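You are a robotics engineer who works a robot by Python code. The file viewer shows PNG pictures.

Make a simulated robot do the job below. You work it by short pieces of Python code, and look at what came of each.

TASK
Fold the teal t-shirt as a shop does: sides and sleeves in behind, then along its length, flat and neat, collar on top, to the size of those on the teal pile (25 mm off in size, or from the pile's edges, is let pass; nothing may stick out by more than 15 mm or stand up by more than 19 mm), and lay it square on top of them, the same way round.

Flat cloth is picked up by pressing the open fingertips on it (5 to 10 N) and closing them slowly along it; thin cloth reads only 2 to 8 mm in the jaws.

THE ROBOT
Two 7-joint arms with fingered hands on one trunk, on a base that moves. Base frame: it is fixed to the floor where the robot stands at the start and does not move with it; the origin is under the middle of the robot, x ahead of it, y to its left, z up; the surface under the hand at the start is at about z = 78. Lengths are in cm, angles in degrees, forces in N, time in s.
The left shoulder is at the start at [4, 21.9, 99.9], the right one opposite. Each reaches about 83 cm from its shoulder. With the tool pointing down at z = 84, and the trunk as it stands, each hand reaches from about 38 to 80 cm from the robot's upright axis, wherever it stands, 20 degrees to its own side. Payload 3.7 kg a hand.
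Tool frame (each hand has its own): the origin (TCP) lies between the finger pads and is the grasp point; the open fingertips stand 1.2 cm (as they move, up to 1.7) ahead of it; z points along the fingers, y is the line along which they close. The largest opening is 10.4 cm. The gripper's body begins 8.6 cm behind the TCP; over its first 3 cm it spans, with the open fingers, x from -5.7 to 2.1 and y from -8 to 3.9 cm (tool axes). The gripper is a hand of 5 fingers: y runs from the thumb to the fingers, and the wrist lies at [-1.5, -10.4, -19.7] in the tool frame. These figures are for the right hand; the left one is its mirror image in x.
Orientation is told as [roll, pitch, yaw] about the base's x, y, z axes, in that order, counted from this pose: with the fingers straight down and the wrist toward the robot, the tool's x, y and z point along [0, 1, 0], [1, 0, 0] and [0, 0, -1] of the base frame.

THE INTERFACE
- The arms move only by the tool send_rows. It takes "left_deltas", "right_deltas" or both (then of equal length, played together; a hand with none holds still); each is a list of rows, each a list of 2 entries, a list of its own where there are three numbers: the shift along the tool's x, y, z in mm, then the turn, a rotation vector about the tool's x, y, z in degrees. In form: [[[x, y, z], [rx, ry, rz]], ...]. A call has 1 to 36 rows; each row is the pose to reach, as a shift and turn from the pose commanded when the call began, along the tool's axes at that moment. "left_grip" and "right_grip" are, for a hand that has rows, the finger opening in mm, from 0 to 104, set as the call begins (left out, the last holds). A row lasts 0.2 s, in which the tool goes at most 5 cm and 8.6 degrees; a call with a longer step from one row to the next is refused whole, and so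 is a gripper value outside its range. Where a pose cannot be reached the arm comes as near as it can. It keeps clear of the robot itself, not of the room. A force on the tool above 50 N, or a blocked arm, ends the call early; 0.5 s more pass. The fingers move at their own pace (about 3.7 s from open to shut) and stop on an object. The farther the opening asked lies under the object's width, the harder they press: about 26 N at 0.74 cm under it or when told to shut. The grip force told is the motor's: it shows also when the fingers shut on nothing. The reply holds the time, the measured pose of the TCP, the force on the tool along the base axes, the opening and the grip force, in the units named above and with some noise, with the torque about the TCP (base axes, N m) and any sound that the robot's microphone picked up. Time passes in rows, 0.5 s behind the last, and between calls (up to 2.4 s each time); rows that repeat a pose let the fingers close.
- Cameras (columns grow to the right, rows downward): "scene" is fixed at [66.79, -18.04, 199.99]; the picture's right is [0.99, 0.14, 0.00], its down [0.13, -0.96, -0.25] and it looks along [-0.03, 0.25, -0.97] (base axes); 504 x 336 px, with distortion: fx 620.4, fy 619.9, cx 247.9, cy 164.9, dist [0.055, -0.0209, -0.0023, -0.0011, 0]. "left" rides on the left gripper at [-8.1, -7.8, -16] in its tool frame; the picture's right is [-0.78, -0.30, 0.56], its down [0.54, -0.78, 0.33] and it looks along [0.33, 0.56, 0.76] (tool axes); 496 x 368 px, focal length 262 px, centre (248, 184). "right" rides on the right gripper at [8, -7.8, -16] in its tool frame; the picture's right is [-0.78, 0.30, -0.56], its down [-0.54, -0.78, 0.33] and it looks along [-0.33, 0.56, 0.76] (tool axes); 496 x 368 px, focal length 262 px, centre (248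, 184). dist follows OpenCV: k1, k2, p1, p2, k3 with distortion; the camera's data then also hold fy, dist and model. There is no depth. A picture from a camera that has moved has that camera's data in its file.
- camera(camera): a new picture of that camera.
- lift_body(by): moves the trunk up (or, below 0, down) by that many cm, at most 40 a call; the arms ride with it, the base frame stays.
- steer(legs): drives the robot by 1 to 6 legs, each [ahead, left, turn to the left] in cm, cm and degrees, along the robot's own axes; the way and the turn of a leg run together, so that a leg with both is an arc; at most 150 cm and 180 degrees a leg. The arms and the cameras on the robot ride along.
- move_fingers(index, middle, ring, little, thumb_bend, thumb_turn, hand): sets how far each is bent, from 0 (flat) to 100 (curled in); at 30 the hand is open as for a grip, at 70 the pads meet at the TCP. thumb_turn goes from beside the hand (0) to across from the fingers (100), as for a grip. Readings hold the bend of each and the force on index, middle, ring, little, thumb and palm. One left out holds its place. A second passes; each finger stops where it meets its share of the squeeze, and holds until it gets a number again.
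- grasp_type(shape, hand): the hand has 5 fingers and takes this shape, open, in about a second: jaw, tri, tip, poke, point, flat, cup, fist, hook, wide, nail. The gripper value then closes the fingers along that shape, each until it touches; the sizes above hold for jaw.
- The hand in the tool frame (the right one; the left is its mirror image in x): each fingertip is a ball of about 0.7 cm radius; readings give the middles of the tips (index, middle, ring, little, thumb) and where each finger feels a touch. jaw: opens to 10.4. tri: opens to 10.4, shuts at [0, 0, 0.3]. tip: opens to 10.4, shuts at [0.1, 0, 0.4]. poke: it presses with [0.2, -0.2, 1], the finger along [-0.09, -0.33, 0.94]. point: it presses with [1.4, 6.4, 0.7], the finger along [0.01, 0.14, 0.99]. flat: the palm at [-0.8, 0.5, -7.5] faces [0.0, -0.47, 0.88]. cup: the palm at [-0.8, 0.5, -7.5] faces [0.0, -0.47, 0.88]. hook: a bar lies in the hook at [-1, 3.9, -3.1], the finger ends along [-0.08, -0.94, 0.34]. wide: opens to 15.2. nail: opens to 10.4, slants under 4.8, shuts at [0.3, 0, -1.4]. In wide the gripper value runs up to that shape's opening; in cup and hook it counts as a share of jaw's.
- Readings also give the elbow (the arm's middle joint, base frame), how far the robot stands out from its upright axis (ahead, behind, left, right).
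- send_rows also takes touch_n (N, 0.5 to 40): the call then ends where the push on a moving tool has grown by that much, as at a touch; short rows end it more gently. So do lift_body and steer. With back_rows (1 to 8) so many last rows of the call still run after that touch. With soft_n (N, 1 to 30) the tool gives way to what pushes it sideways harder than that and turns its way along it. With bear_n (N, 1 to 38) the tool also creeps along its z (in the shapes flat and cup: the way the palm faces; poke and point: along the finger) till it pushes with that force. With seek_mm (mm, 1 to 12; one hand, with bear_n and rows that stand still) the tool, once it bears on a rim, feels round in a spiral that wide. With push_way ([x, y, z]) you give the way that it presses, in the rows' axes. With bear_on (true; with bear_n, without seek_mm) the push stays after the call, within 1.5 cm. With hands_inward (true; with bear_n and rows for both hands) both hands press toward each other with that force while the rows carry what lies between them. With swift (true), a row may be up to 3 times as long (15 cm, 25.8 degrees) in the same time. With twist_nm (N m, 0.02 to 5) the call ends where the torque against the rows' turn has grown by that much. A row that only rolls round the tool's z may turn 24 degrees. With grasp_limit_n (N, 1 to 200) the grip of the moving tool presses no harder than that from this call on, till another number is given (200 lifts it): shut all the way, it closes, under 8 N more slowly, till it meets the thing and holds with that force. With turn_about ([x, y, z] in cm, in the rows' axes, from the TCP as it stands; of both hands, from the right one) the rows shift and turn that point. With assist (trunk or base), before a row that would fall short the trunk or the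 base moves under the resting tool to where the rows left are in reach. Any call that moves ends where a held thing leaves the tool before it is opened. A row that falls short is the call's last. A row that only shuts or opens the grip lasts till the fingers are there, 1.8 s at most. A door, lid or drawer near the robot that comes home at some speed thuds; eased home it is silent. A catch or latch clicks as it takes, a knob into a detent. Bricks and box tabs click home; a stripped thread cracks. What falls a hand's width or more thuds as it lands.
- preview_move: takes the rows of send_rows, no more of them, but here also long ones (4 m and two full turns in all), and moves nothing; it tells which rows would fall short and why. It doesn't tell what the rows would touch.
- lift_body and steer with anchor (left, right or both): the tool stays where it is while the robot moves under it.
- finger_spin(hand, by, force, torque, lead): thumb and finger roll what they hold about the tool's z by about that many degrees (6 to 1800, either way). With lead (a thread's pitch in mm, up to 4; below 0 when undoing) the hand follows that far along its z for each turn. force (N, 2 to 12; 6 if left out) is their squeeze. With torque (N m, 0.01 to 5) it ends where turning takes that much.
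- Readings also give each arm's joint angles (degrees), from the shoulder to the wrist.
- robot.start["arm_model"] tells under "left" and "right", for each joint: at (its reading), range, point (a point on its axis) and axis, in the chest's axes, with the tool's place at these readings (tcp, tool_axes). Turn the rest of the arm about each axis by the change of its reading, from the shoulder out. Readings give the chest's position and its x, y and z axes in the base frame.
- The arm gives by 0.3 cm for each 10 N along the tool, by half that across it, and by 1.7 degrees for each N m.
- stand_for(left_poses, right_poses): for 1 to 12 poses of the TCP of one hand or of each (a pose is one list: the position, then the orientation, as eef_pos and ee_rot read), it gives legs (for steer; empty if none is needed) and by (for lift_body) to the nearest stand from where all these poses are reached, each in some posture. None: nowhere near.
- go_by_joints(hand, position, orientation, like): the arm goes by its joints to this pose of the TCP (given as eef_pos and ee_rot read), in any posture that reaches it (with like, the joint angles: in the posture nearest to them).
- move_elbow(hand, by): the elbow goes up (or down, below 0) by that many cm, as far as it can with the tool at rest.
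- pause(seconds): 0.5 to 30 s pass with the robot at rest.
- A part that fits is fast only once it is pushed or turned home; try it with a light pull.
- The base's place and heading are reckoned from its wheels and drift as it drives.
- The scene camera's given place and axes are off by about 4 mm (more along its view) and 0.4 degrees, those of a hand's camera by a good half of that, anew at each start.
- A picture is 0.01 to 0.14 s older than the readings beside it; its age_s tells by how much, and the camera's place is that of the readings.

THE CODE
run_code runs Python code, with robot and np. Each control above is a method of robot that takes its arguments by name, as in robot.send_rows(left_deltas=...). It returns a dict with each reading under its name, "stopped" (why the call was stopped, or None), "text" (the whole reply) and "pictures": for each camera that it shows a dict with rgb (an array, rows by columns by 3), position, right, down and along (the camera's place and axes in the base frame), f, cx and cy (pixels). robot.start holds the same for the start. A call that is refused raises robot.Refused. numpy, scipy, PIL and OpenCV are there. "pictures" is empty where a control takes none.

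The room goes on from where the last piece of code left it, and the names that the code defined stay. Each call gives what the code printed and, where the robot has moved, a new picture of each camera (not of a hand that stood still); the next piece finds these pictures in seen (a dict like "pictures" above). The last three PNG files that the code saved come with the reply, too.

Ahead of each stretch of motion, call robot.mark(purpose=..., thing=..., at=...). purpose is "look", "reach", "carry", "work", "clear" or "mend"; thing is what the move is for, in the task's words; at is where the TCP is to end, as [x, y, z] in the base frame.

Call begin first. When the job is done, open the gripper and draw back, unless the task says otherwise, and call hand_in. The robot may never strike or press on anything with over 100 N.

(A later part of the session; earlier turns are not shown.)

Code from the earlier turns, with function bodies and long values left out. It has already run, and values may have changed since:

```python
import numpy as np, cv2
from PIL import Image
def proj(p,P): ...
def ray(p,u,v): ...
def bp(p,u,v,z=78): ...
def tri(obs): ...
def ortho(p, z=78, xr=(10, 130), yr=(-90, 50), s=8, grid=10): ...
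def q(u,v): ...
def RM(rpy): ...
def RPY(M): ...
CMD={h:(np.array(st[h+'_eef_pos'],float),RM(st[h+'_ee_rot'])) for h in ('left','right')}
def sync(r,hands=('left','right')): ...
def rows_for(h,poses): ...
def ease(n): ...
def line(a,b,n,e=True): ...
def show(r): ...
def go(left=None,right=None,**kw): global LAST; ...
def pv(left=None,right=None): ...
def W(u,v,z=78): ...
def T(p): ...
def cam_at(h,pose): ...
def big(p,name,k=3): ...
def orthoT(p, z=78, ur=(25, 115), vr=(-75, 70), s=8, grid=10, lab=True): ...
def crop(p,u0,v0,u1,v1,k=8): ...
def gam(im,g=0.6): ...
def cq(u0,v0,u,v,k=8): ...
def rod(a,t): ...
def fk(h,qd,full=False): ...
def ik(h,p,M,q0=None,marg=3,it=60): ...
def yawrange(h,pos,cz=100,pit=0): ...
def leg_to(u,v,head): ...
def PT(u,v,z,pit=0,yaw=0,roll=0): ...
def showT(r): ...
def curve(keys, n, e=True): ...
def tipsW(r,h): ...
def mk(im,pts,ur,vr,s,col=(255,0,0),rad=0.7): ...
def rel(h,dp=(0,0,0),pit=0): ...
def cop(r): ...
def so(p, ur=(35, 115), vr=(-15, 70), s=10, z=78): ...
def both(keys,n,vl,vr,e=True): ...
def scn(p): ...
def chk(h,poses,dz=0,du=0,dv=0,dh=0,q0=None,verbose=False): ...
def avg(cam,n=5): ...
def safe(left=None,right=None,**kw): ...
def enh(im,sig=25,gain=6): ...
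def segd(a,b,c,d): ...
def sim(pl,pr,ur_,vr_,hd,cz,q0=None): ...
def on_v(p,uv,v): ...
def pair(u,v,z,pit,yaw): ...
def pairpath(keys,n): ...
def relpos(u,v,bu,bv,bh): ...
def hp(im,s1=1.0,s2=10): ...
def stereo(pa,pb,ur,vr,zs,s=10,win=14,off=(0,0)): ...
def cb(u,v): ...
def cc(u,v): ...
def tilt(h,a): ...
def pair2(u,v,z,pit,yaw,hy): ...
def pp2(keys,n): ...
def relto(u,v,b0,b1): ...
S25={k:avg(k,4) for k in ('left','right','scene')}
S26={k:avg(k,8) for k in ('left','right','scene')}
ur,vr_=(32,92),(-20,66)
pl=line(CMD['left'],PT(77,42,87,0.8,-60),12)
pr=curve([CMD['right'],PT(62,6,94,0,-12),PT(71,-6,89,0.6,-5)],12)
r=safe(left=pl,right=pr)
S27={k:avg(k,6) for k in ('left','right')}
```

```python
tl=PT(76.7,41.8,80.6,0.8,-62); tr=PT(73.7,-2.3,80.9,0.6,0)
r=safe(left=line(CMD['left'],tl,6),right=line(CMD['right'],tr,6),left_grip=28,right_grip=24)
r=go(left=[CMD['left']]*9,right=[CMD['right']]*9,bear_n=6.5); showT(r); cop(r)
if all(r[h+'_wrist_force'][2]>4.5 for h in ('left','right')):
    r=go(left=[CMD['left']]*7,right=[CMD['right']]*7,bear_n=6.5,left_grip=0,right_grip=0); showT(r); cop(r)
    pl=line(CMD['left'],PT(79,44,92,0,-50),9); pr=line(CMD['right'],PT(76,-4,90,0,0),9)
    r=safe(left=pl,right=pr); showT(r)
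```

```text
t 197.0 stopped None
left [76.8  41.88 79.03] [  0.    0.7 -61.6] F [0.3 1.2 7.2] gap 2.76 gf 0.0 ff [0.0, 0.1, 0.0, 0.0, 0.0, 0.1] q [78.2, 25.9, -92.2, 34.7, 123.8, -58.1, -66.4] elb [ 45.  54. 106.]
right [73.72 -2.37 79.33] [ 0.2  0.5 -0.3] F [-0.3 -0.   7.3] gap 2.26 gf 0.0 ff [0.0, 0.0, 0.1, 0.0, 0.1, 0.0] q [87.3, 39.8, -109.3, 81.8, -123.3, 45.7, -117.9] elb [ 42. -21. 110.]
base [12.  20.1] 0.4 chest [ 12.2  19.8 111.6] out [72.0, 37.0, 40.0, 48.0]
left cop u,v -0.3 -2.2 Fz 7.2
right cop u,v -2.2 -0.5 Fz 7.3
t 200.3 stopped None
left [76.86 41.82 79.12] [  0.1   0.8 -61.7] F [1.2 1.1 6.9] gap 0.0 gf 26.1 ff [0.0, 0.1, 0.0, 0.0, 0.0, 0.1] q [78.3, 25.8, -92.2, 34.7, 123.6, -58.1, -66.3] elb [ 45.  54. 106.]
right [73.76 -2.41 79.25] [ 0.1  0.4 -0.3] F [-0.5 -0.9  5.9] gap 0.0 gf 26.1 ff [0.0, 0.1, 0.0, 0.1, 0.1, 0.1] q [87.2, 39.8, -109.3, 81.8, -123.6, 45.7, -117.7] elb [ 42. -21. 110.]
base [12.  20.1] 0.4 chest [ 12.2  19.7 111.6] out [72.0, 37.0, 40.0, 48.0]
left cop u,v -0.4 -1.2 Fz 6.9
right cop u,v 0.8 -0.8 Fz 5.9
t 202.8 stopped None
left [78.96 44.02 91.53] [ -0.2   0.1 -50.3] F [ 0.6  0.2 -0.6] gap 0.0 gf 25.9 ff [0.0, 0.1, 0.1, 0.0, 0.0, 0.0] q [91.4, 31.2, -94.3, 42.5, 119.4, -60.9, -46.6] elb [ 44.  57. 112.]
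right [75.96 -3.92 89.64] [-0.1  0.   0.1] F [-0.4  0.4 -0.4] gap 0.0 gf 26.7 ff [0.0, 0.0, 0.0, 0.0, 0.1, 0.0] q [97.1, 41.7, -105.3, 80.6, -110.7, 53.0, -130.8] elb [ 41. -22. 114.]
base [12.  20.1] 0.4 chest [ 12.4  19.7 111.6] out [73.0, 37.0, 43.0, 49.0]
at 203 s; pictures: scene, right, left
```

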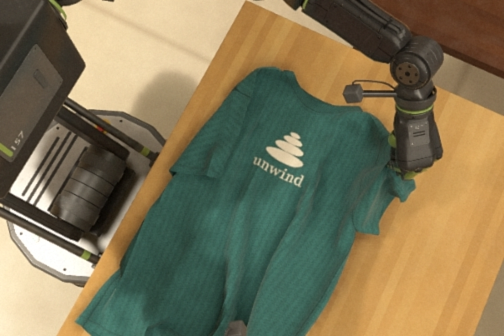

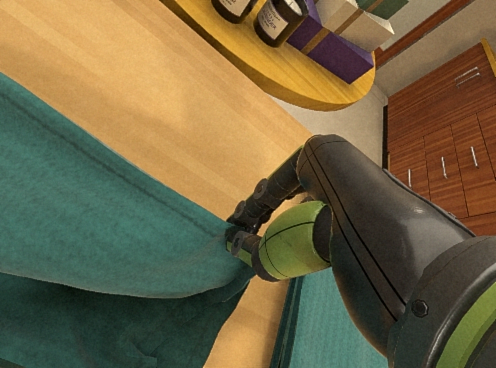

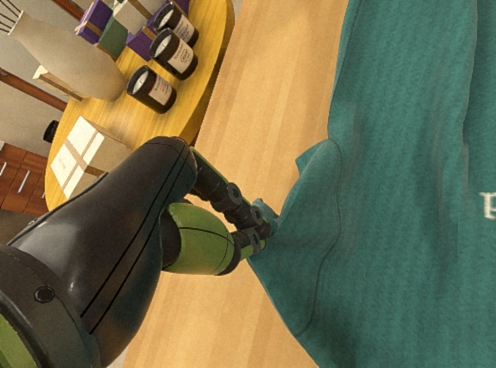

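```python
vl,vr=49.8,-3.2
pl=curve([CMD['left'],PT(75,48.5,104,-3,-38),PT(62,vl,123,-15,-29),PT(48,vl,137,-25,-25)],22); pr=curve([CMD['right'],PT(73,-3.5,102,-3,0),PT(61,vr,120.5,-15,0),PT(48,vr,134.5,-25,0)],22)
r=safe(left=pl,right=pr); showT(r)
r=robot.steer(legs=[[-14,0,0]]); LAST=r; sync(r); showT(r)
```

```text
t 209.6 stopped None
left [ 48.04  49.92 136.5 ] [ -0.1 -24.8 -25.4] F [ 0.7  0.4 -0.9] gap 0.0 gf 25.9 ff [0.1, 0.1, 0.1, 0.0, 0.0, 0.0] q [151.1, 65.9, -83.0, 92.3, 111.2, -88.3, 14.9] elb [ 23.  70. 125.]
right [ 48.11  -3.28 134.07] [ -0.2 -24.8   0.3] F [ 0.1  0.9 -0.5] gap 0.0 gf 26.5 ff [0.0, 0.0, 0.1, 0.0, 0.0, 0.0] q [151.7, 55.5, -81.3, 109.1, -87.3, 98.3, -126.3] elb [ 25. -27. 129.]
base [12.  20.1] 0.4 chest [ 12.1  19.8 111.7] out [39.0, 37.0, 57.0, 54.0]
t 211.8 stopped None
left [ 33.99  49.8  136.61] [  0.  -25.  -25.5] F [ 0.2  0.5 -0.6] gap 0.0 gf 26.6 ff [0.1, 0.1, 0.0, 0.1, 0.0, 0.0] q [151.2, 65.9, -82.9, 92.3, 111.2, -88.3, 14.9] elb [  9.  70. 125.]
right [ 34.07  -3.32 134.13] [ -0.2 -24.9   0.3] F [ 0.   0.5 -0.7] gap 0.0 gf 25.8 ff [0.0, 0.0, 0.0, 0.0, 0.0, 0.0] q [151.7, 55.4, -81.3, 109.1, -87.3, 98.3, -126.2] elb [ 11. -27. 129.]
base [-1.5 19.3] 0.3 chest [ -1.9  19.8 111.7] out [39.0, 37.0, 57.0, 54.0]
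at 212 s; pictures: scene, right, left
```

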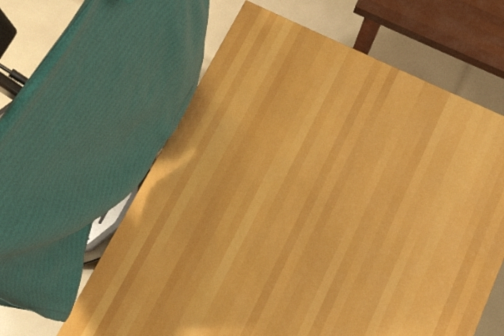

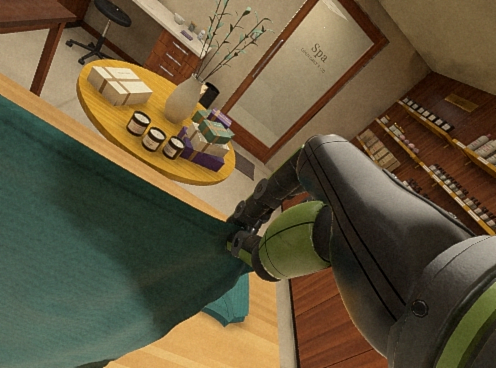

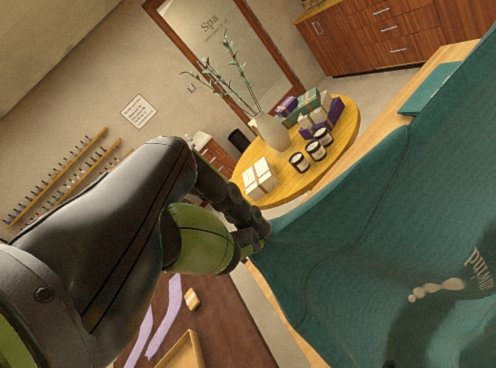

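```python
S28={k:avg(k,4) for k in ('left','right','scene')}
Image.fromarray(np.hstack([gam(crop(S28['scene'],0,0,260,336,3),0.5),gam(crop(S28['left'],220,32,496,368,3),0.45)])).save('a.png')
```

```text
at 215 s; pictures: a.png
```

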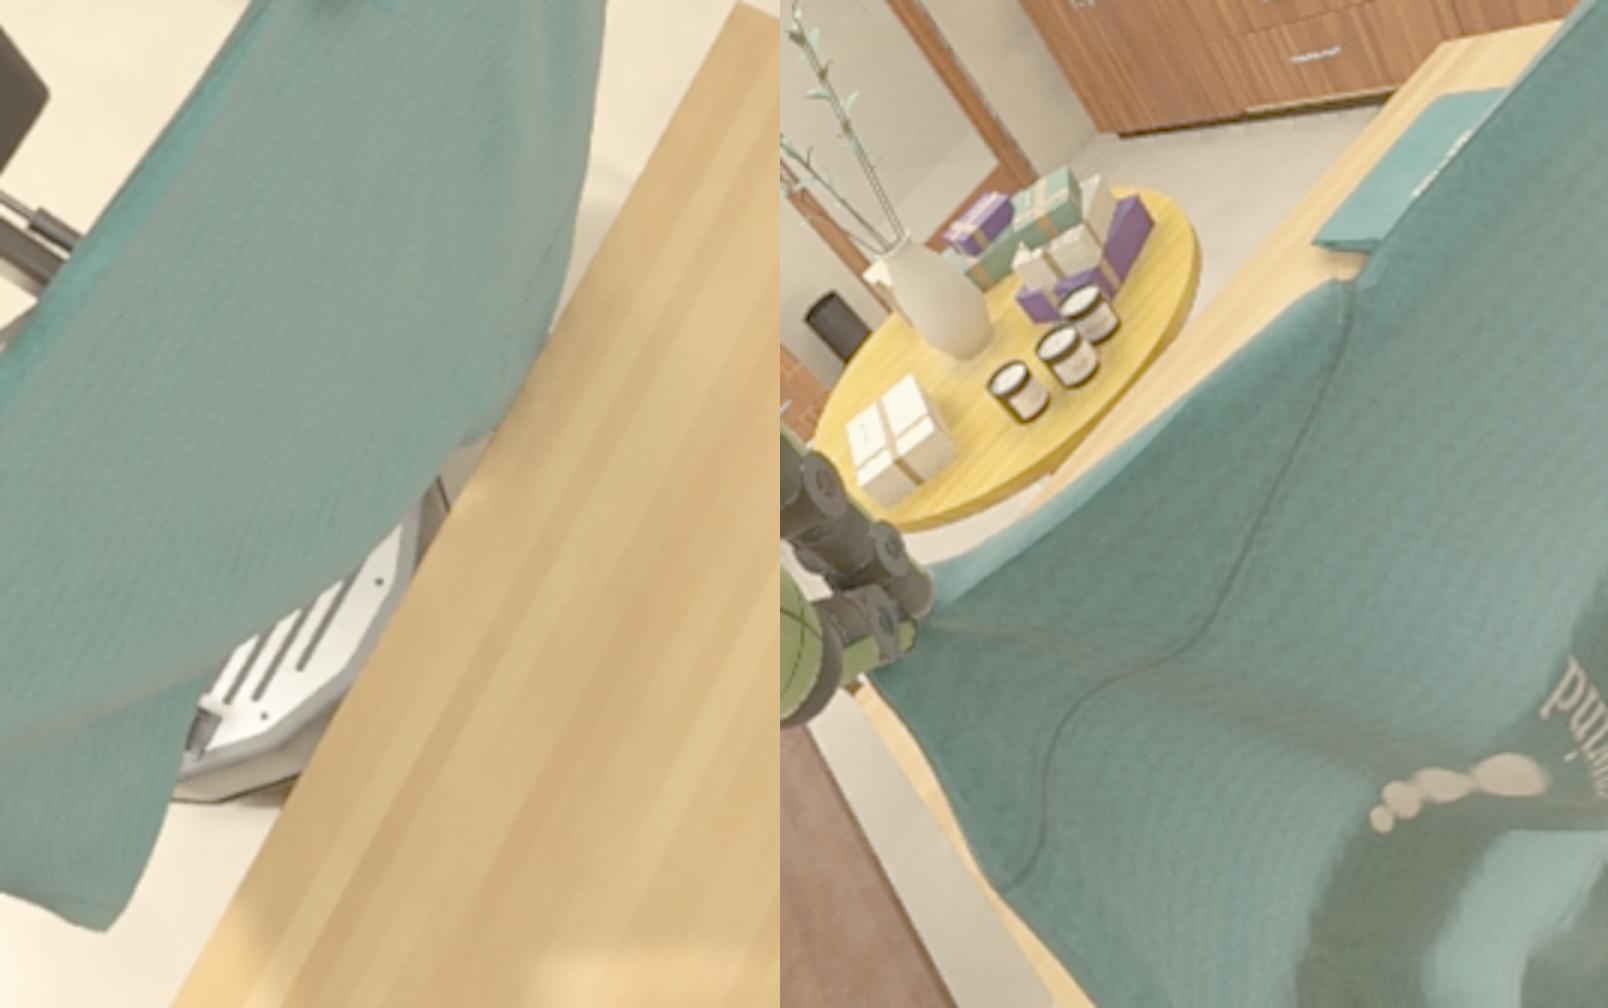

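```python
pl=curve([CMD['left'],PT(35.5,vl,120,-18,-25),PT(44.5,vl,104.5,-10,-25),PT(62,vl,90,0,-25)],24); pr=curve([CMD['right'],PT(35.5,vr,117.5,-18,0),PT(43.5,vr,102.5,-10,0),PT(59.7,vr,88.7,0,0)],24)
r=safe(left=pl,right=pr); showT(r)
S29=robot.camera(camera='scene')['pictures']['scene']
r=robot.steer(legs=[[24,0,0]]); LAST=r; sync(r); showT(r)
Image.fromarray(S29['rgb']).save('a.png')
```

```text
t 220.8 stopped None
left [62.17 49.81 89.91] [  0.   -0.1 -25.1] F [-0.3  0.2 -0.6] gap 0.0 gf 25.7 ff [0.1, 0.0, 0.0, 0.0, 0.1, 0.0] q [97.7, 46.4, -108.1, 67.9, 104.4, -43.6, -7.8] elb [ 25.  63. 114.]
right [59.81 -3.25 88.63] [-0.1  0.1  0.1] F [-0.7  0.9 -0.6] gap 0.0 gf 25.6 ff [0.0, 0.0, 0.0, 0.1, 0.0, 0.1] q [98.4, 43.5, -108.8, 87.2, -113.9, 52.5, -124.3] elb [ 27. -23. 115.]
base [-1.5 19.3] 0.3 chest [ -1.5  19.8 111.7] out [69.0, 37.0, 50.0, 50.0]
t 224.1 stopped None
left [86.18 50.35 89.82] [  0.    0.  -24.8] F [-0.2  0.2  0. ] gap 0.0 gf 26.2 ff [0.1, 0.0, 0.0, 0.0, 0.0, 0.0] q [97.8, 46.5, -108.1, 68.1, 104.3, -43.5, -7.6] elb [ 49.  64. 114.]
right [84.15 -2.69 88.58] [-0.2  0.1  0.4] F [-0.4  0.6 -0.4] gap 0.0 gf 25.7 ff [0.0, 0.1, 0.0, 0.0, 0.0, 0.1] q [98.4, 43.5, -108.8, 87.2, -114.0, 52.4, -124.2] elb [ 51. -22. 115.]
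base [22.4 20.1] 0.7 chest [ 22.7  20.  111.7] out [69.0, 37.0, 51.0, 50.0]
at 225 s; pictures: scene, right, left, a.png
```

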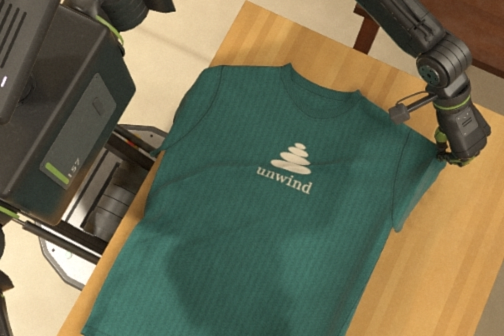

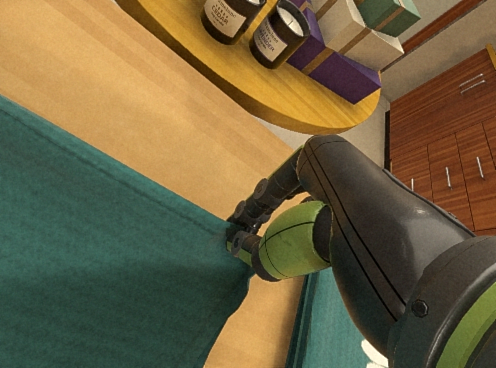

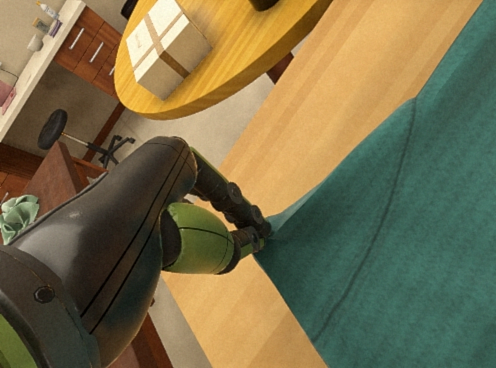

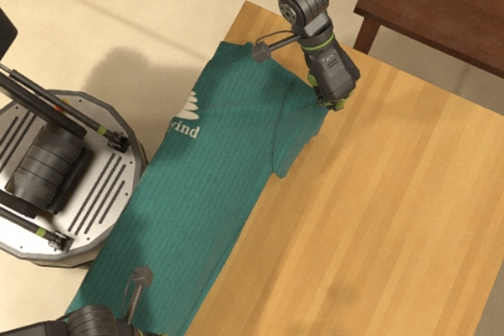

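```python
S30={k:avg(k,4) for k in ('scene',)}
Image.fromarray(gam(so(S30['scene'],ur=(30,100),vr=(-15,68),s=12,z=78.5))).save('a.png')
```

```text
at 225 s; pictures: a.png
```

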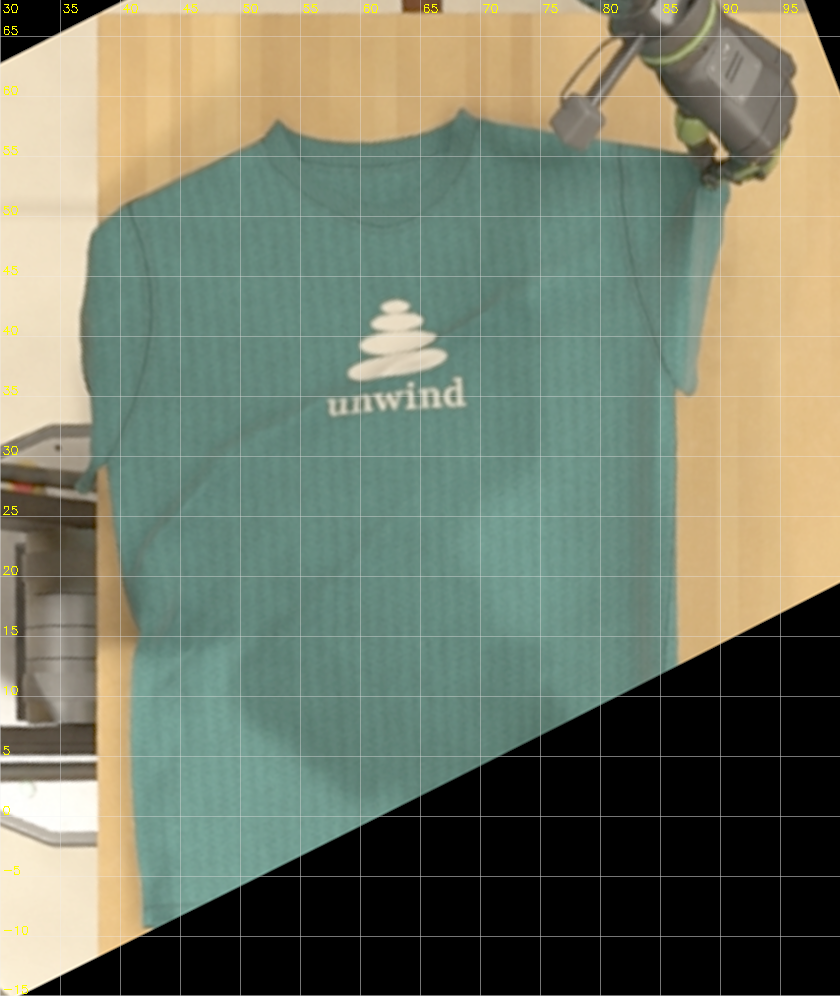

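```python
pl=curve([CMD['left'],PT(89.5,50.6,86,0,-25),PT(92.3,50.6,81.5,0,-25)],8); pr=curve([CMD['right'],PT(85.8,-2.7,85,0,0),PT(87,-2.7,81.3,0,0)],8)
r=safe(left=pl,right=pr); showT(r)
pl=[CMD['left']]*4+curve([CMD['left'],PT(92,50.6,86,-3,-25),PT(80,52,97,-3,-15),PT(66,54,101,0,-8)],14); pr=[CMD['right']]*4+curve([CMD['right'],PT(87,-2.7,86,-2,0),PT(74,-10,96,0,4),PT(58,-17,100,2,10)],14)
robot.mark(purpose='clear',thing='teal t-shirt',at=pr[-1][0].round(1).tolist())
r=safe(left=pl,right=pr,left_grip=28,right_grip=28); showT(r)
S31={k:avg(k,8) for k in ('left','right','scene')}
ur,vr_=(32,100),(-16,66)
Image.fromarray(np.hstack([gam(so(S31['scene'],ur=ur,vr=vr_,s=13,z=78.3))]+[gam(orthoT(S31[h],ur=ur,vr=vr_,s=13,z=78.3,grid=5)) for h in ('right',)])).save('a.png')
Image.fromarray(gam(crop(S31['right'],0,0,330,330,4),0.55)).save('b.png')
```

```text
t 228.0 stopped None
left [92.22 50.61 81.54] [  0.    0.1 -24.8] F [-0.2  0.3 -0.5] gap 0.0 gf 26.5 ff [0.0, 0.0, 0.0, 0.0, 0.0, 0.1] q [81.9, 29.5, -97.2, 33.7, 113.6, -44.2, -30.5] elb [ 54.  56. 107.]
right [86.94 -2.59 81.38] [ 0.1 -0.1 -0.1] F [-0.2  0.3 -0.1] gap 0.0 gf 26.2 ff [0.1, 0.0, 0.0, 0.0, 0.0, 0.0] q [89.5, 37.7, -109.6, 75.7, -117.5, 44.4, -123.9] elb [ 53. -19. 111.]
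base [22.4 20.1] 0.7 chest [ 22.8  20.  111.7] out [75.0, 37.0, 42.0, 47.0]
t 233.4 stopped None
left [ 65.83  54.06 101.08] [ 0.  -0.1 -8.1] F [ 0.6  0.5 -0.2] gap 2.8 gf 0.0 ff [0.0, 0.1, 0.1, 0.0, 0.0, 0.1] q [126.7, 81.1, -111.1, 119.2, 83.6, -68.3, 31.4] elb [ 32.  73. 115.]
right [ 57.84 -16.93 100.02] [-0.1  1.9  9.9] F [-0.4  0.4  0.1] gap 2.84 gf 0.0 ff [0.1, 0.0, 0.0, 0.0, 0.0, 0.0] q [119.6, 98.9, -97.2, 129.7, -92.7, 77.4, -157.2] elb [ 24. -34. 110.]
base [22.4 20.1] 0.7 chest [ 22.4  19.9 111.5] out [50.0, 37.0, 60.0, 60.0]
at 233 s; pictures: scene, right, left, a.png, b.png
```

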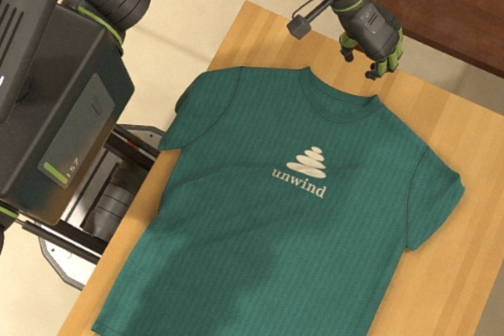

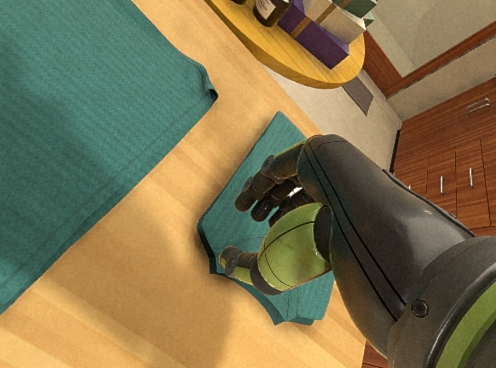

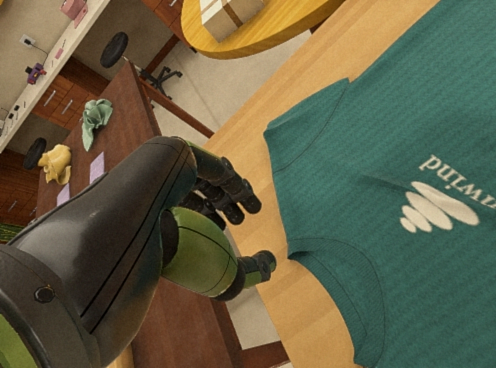

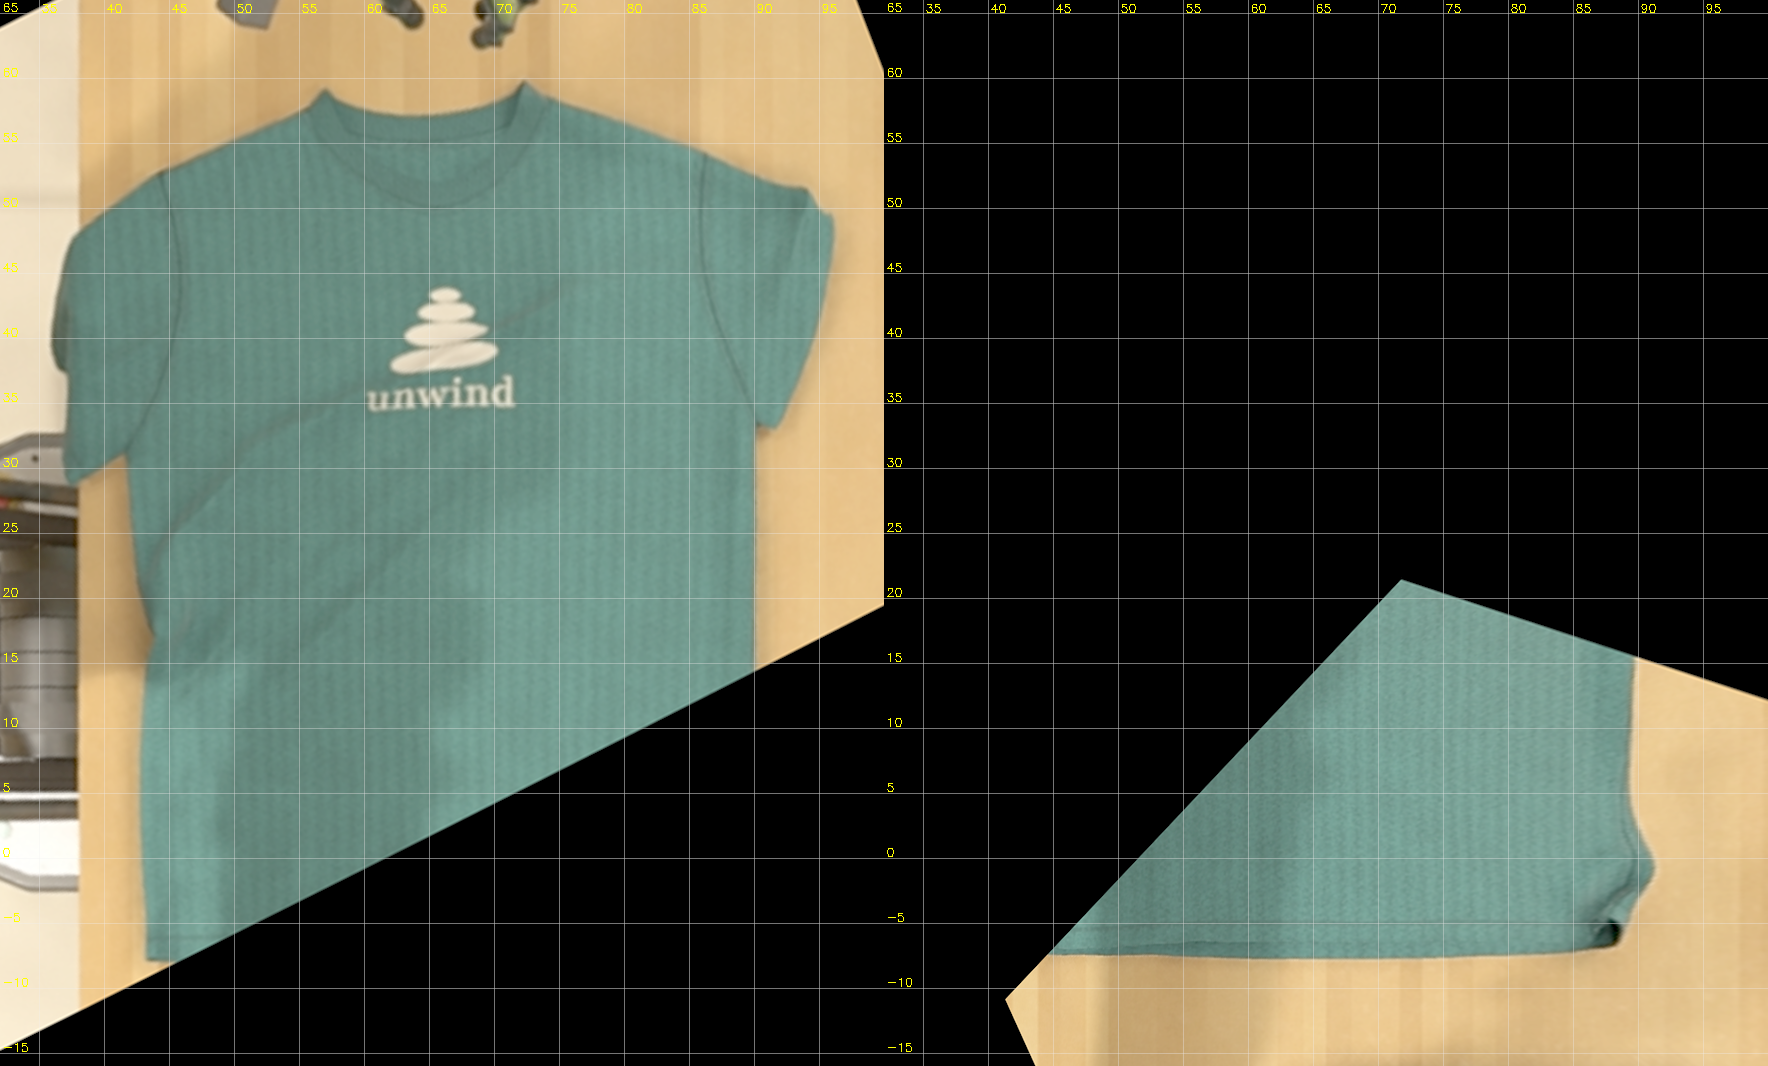

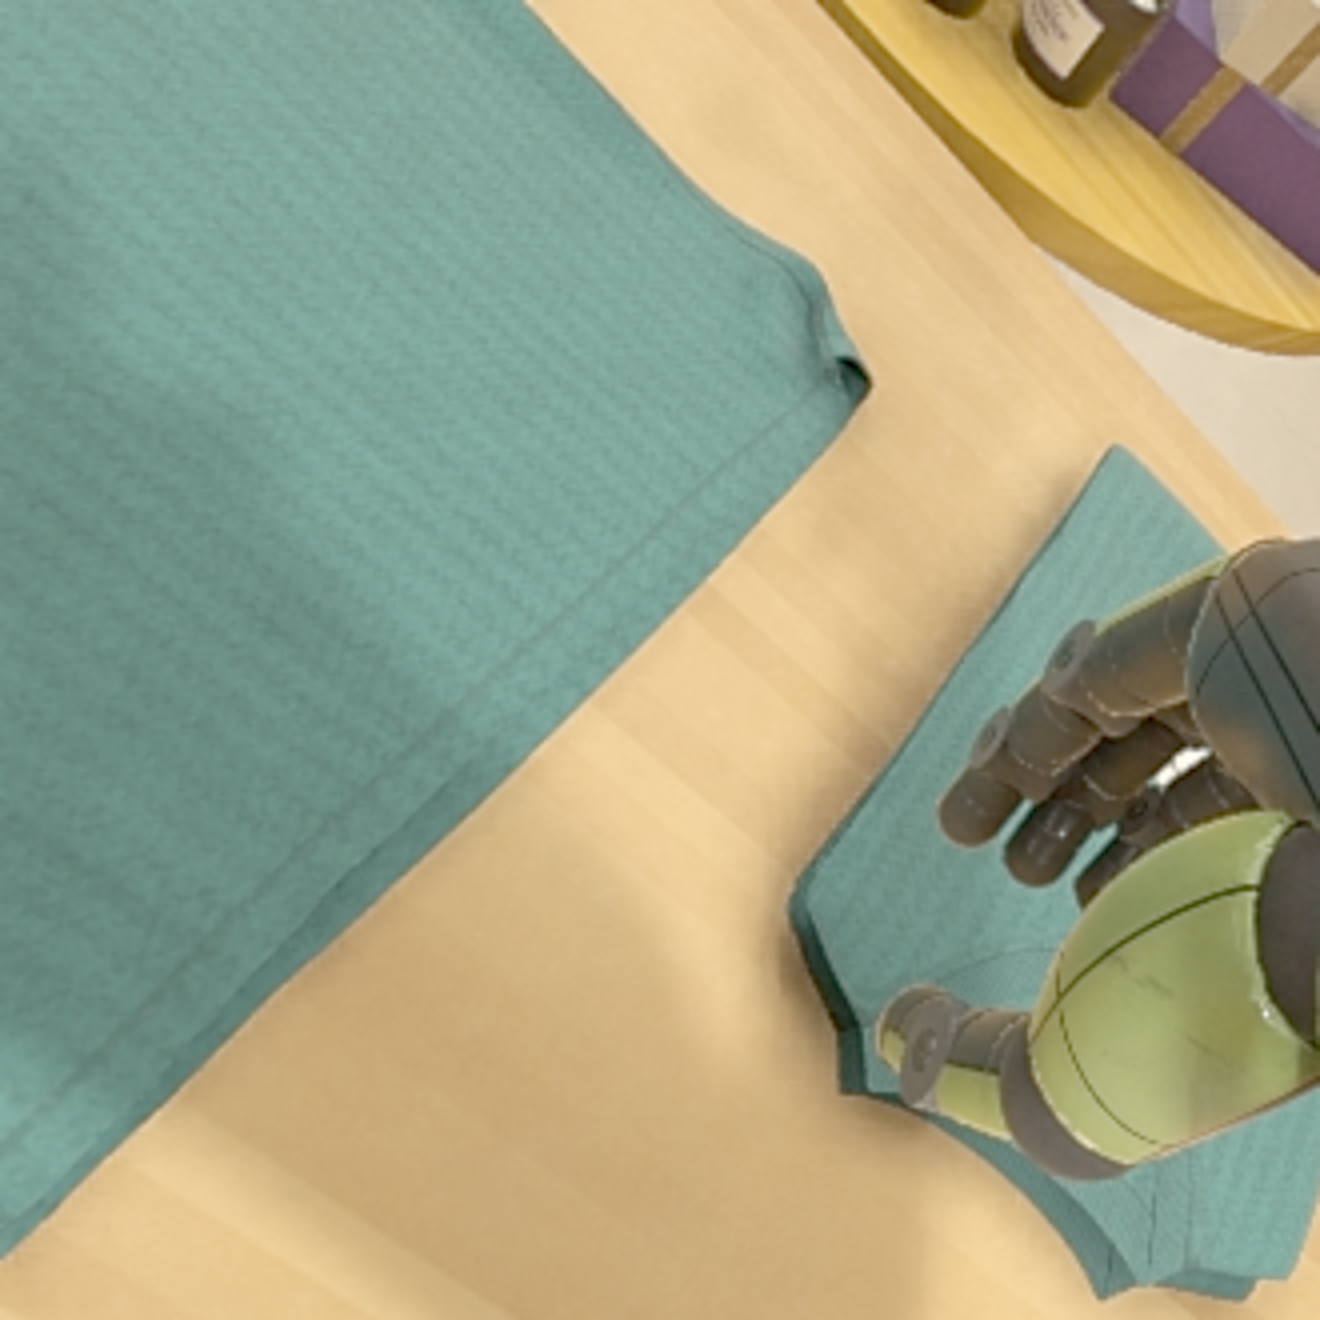

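```python
S31={k:avg(k,20) for k in ('right','scene')}
def stripes(im,g=14):
    x=np.log(im.astype(np.float32).mean(2)+8); x=cv2.GaussianBlur(x,(0,0),sigmaX=1.5,sigmaY=10); x=x-cv2.GaussianBlur(x,(0,0),sigmaX=9,sigmaY=0.1)
    return np.clip(128+g*255*x,0,255).astype(np.uint8)
ur,vr_=(38,94),(-10,50)
A=stripes(orthoT(scn(S31['scene']),z=78.3,ur=ur,vr=vr_,s=16,grid=0)); B=stripes(orthoT(S31['right'],z=78.3,ur=ur,vr=vr_,s=16,grid=0))
Image.fromarray(np.hstack([A,B])).save('a.png')
Image.fromarray(gam(crop(S31['right'],165,30,235,115,12),0.45)).save('b.png')
```

```text
at 233 s; pictures: a.png, b.png
```

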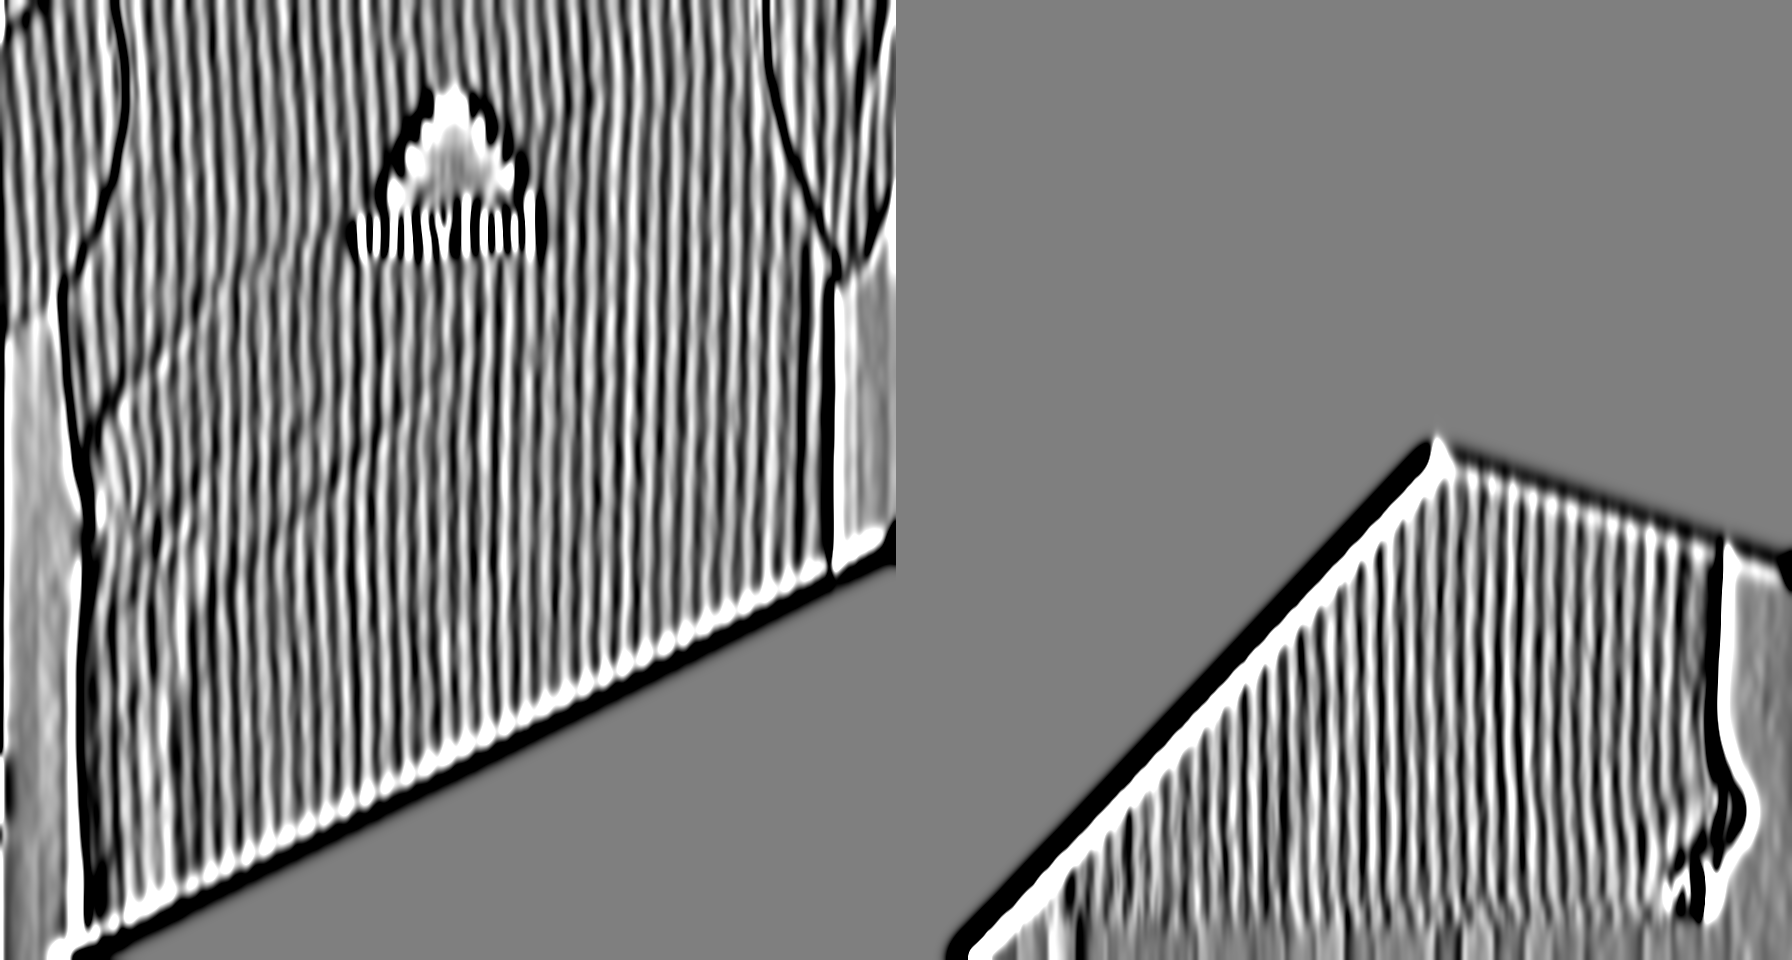

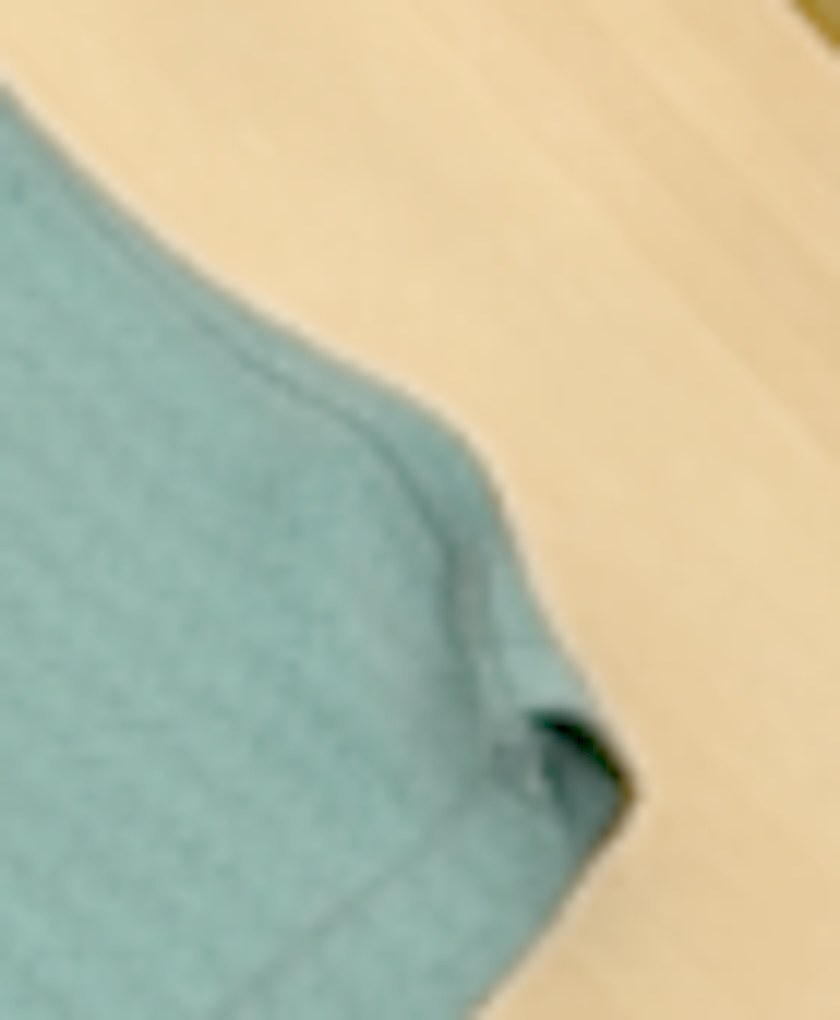

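```python
ps=avg('scene',8); pl_=avg('left',6); pr_=avg('right',6)
Image.fromarray(so(ps,ur=(30,115),vr=(-15,70),s=11)).save('a.png')
Image.fromarray(crop(pl_,0,0,496,368,2)).save('b.png')
Image.fromarray(crop(pr_,0,0,496,368,2)).save('c.png')
showT(LAST)
```

```text
t 233.4 stopped None
left [ 65.83  54.06 101.08] [ 0.  -0.1 -8.1] F [ 0.6  0.5 -0.2] gap 2.8 gf 0.0 ff [0.0, 0.1, 0.1, 0.0, 0.0, 0.1] q [126.7, 81.1, -111.1, 119.2, 83.6, -68.3, 31.4] elb [ 32.  73. 115.]
right [ 57.84 -16.93 100.02] [-0.1  1.9  9.9] F [-0.4  0.4  0.1] gap 2.84 gf 0.0 ff [0.1, 0.0, 0.0, 0.0, 0.0, 0.0] q [119.6, 98.9, -97.2, 129.7, -92.7, 77.4, -157.2] elb [ 24. -34. 110.]
base [22.4 20.1] 0.7 chest [ 22.4  19.9 111.5] out [50.0, 37.0, 60.0, 60.0]
at 233 s; pictures: a.png, b.png, c.png
```

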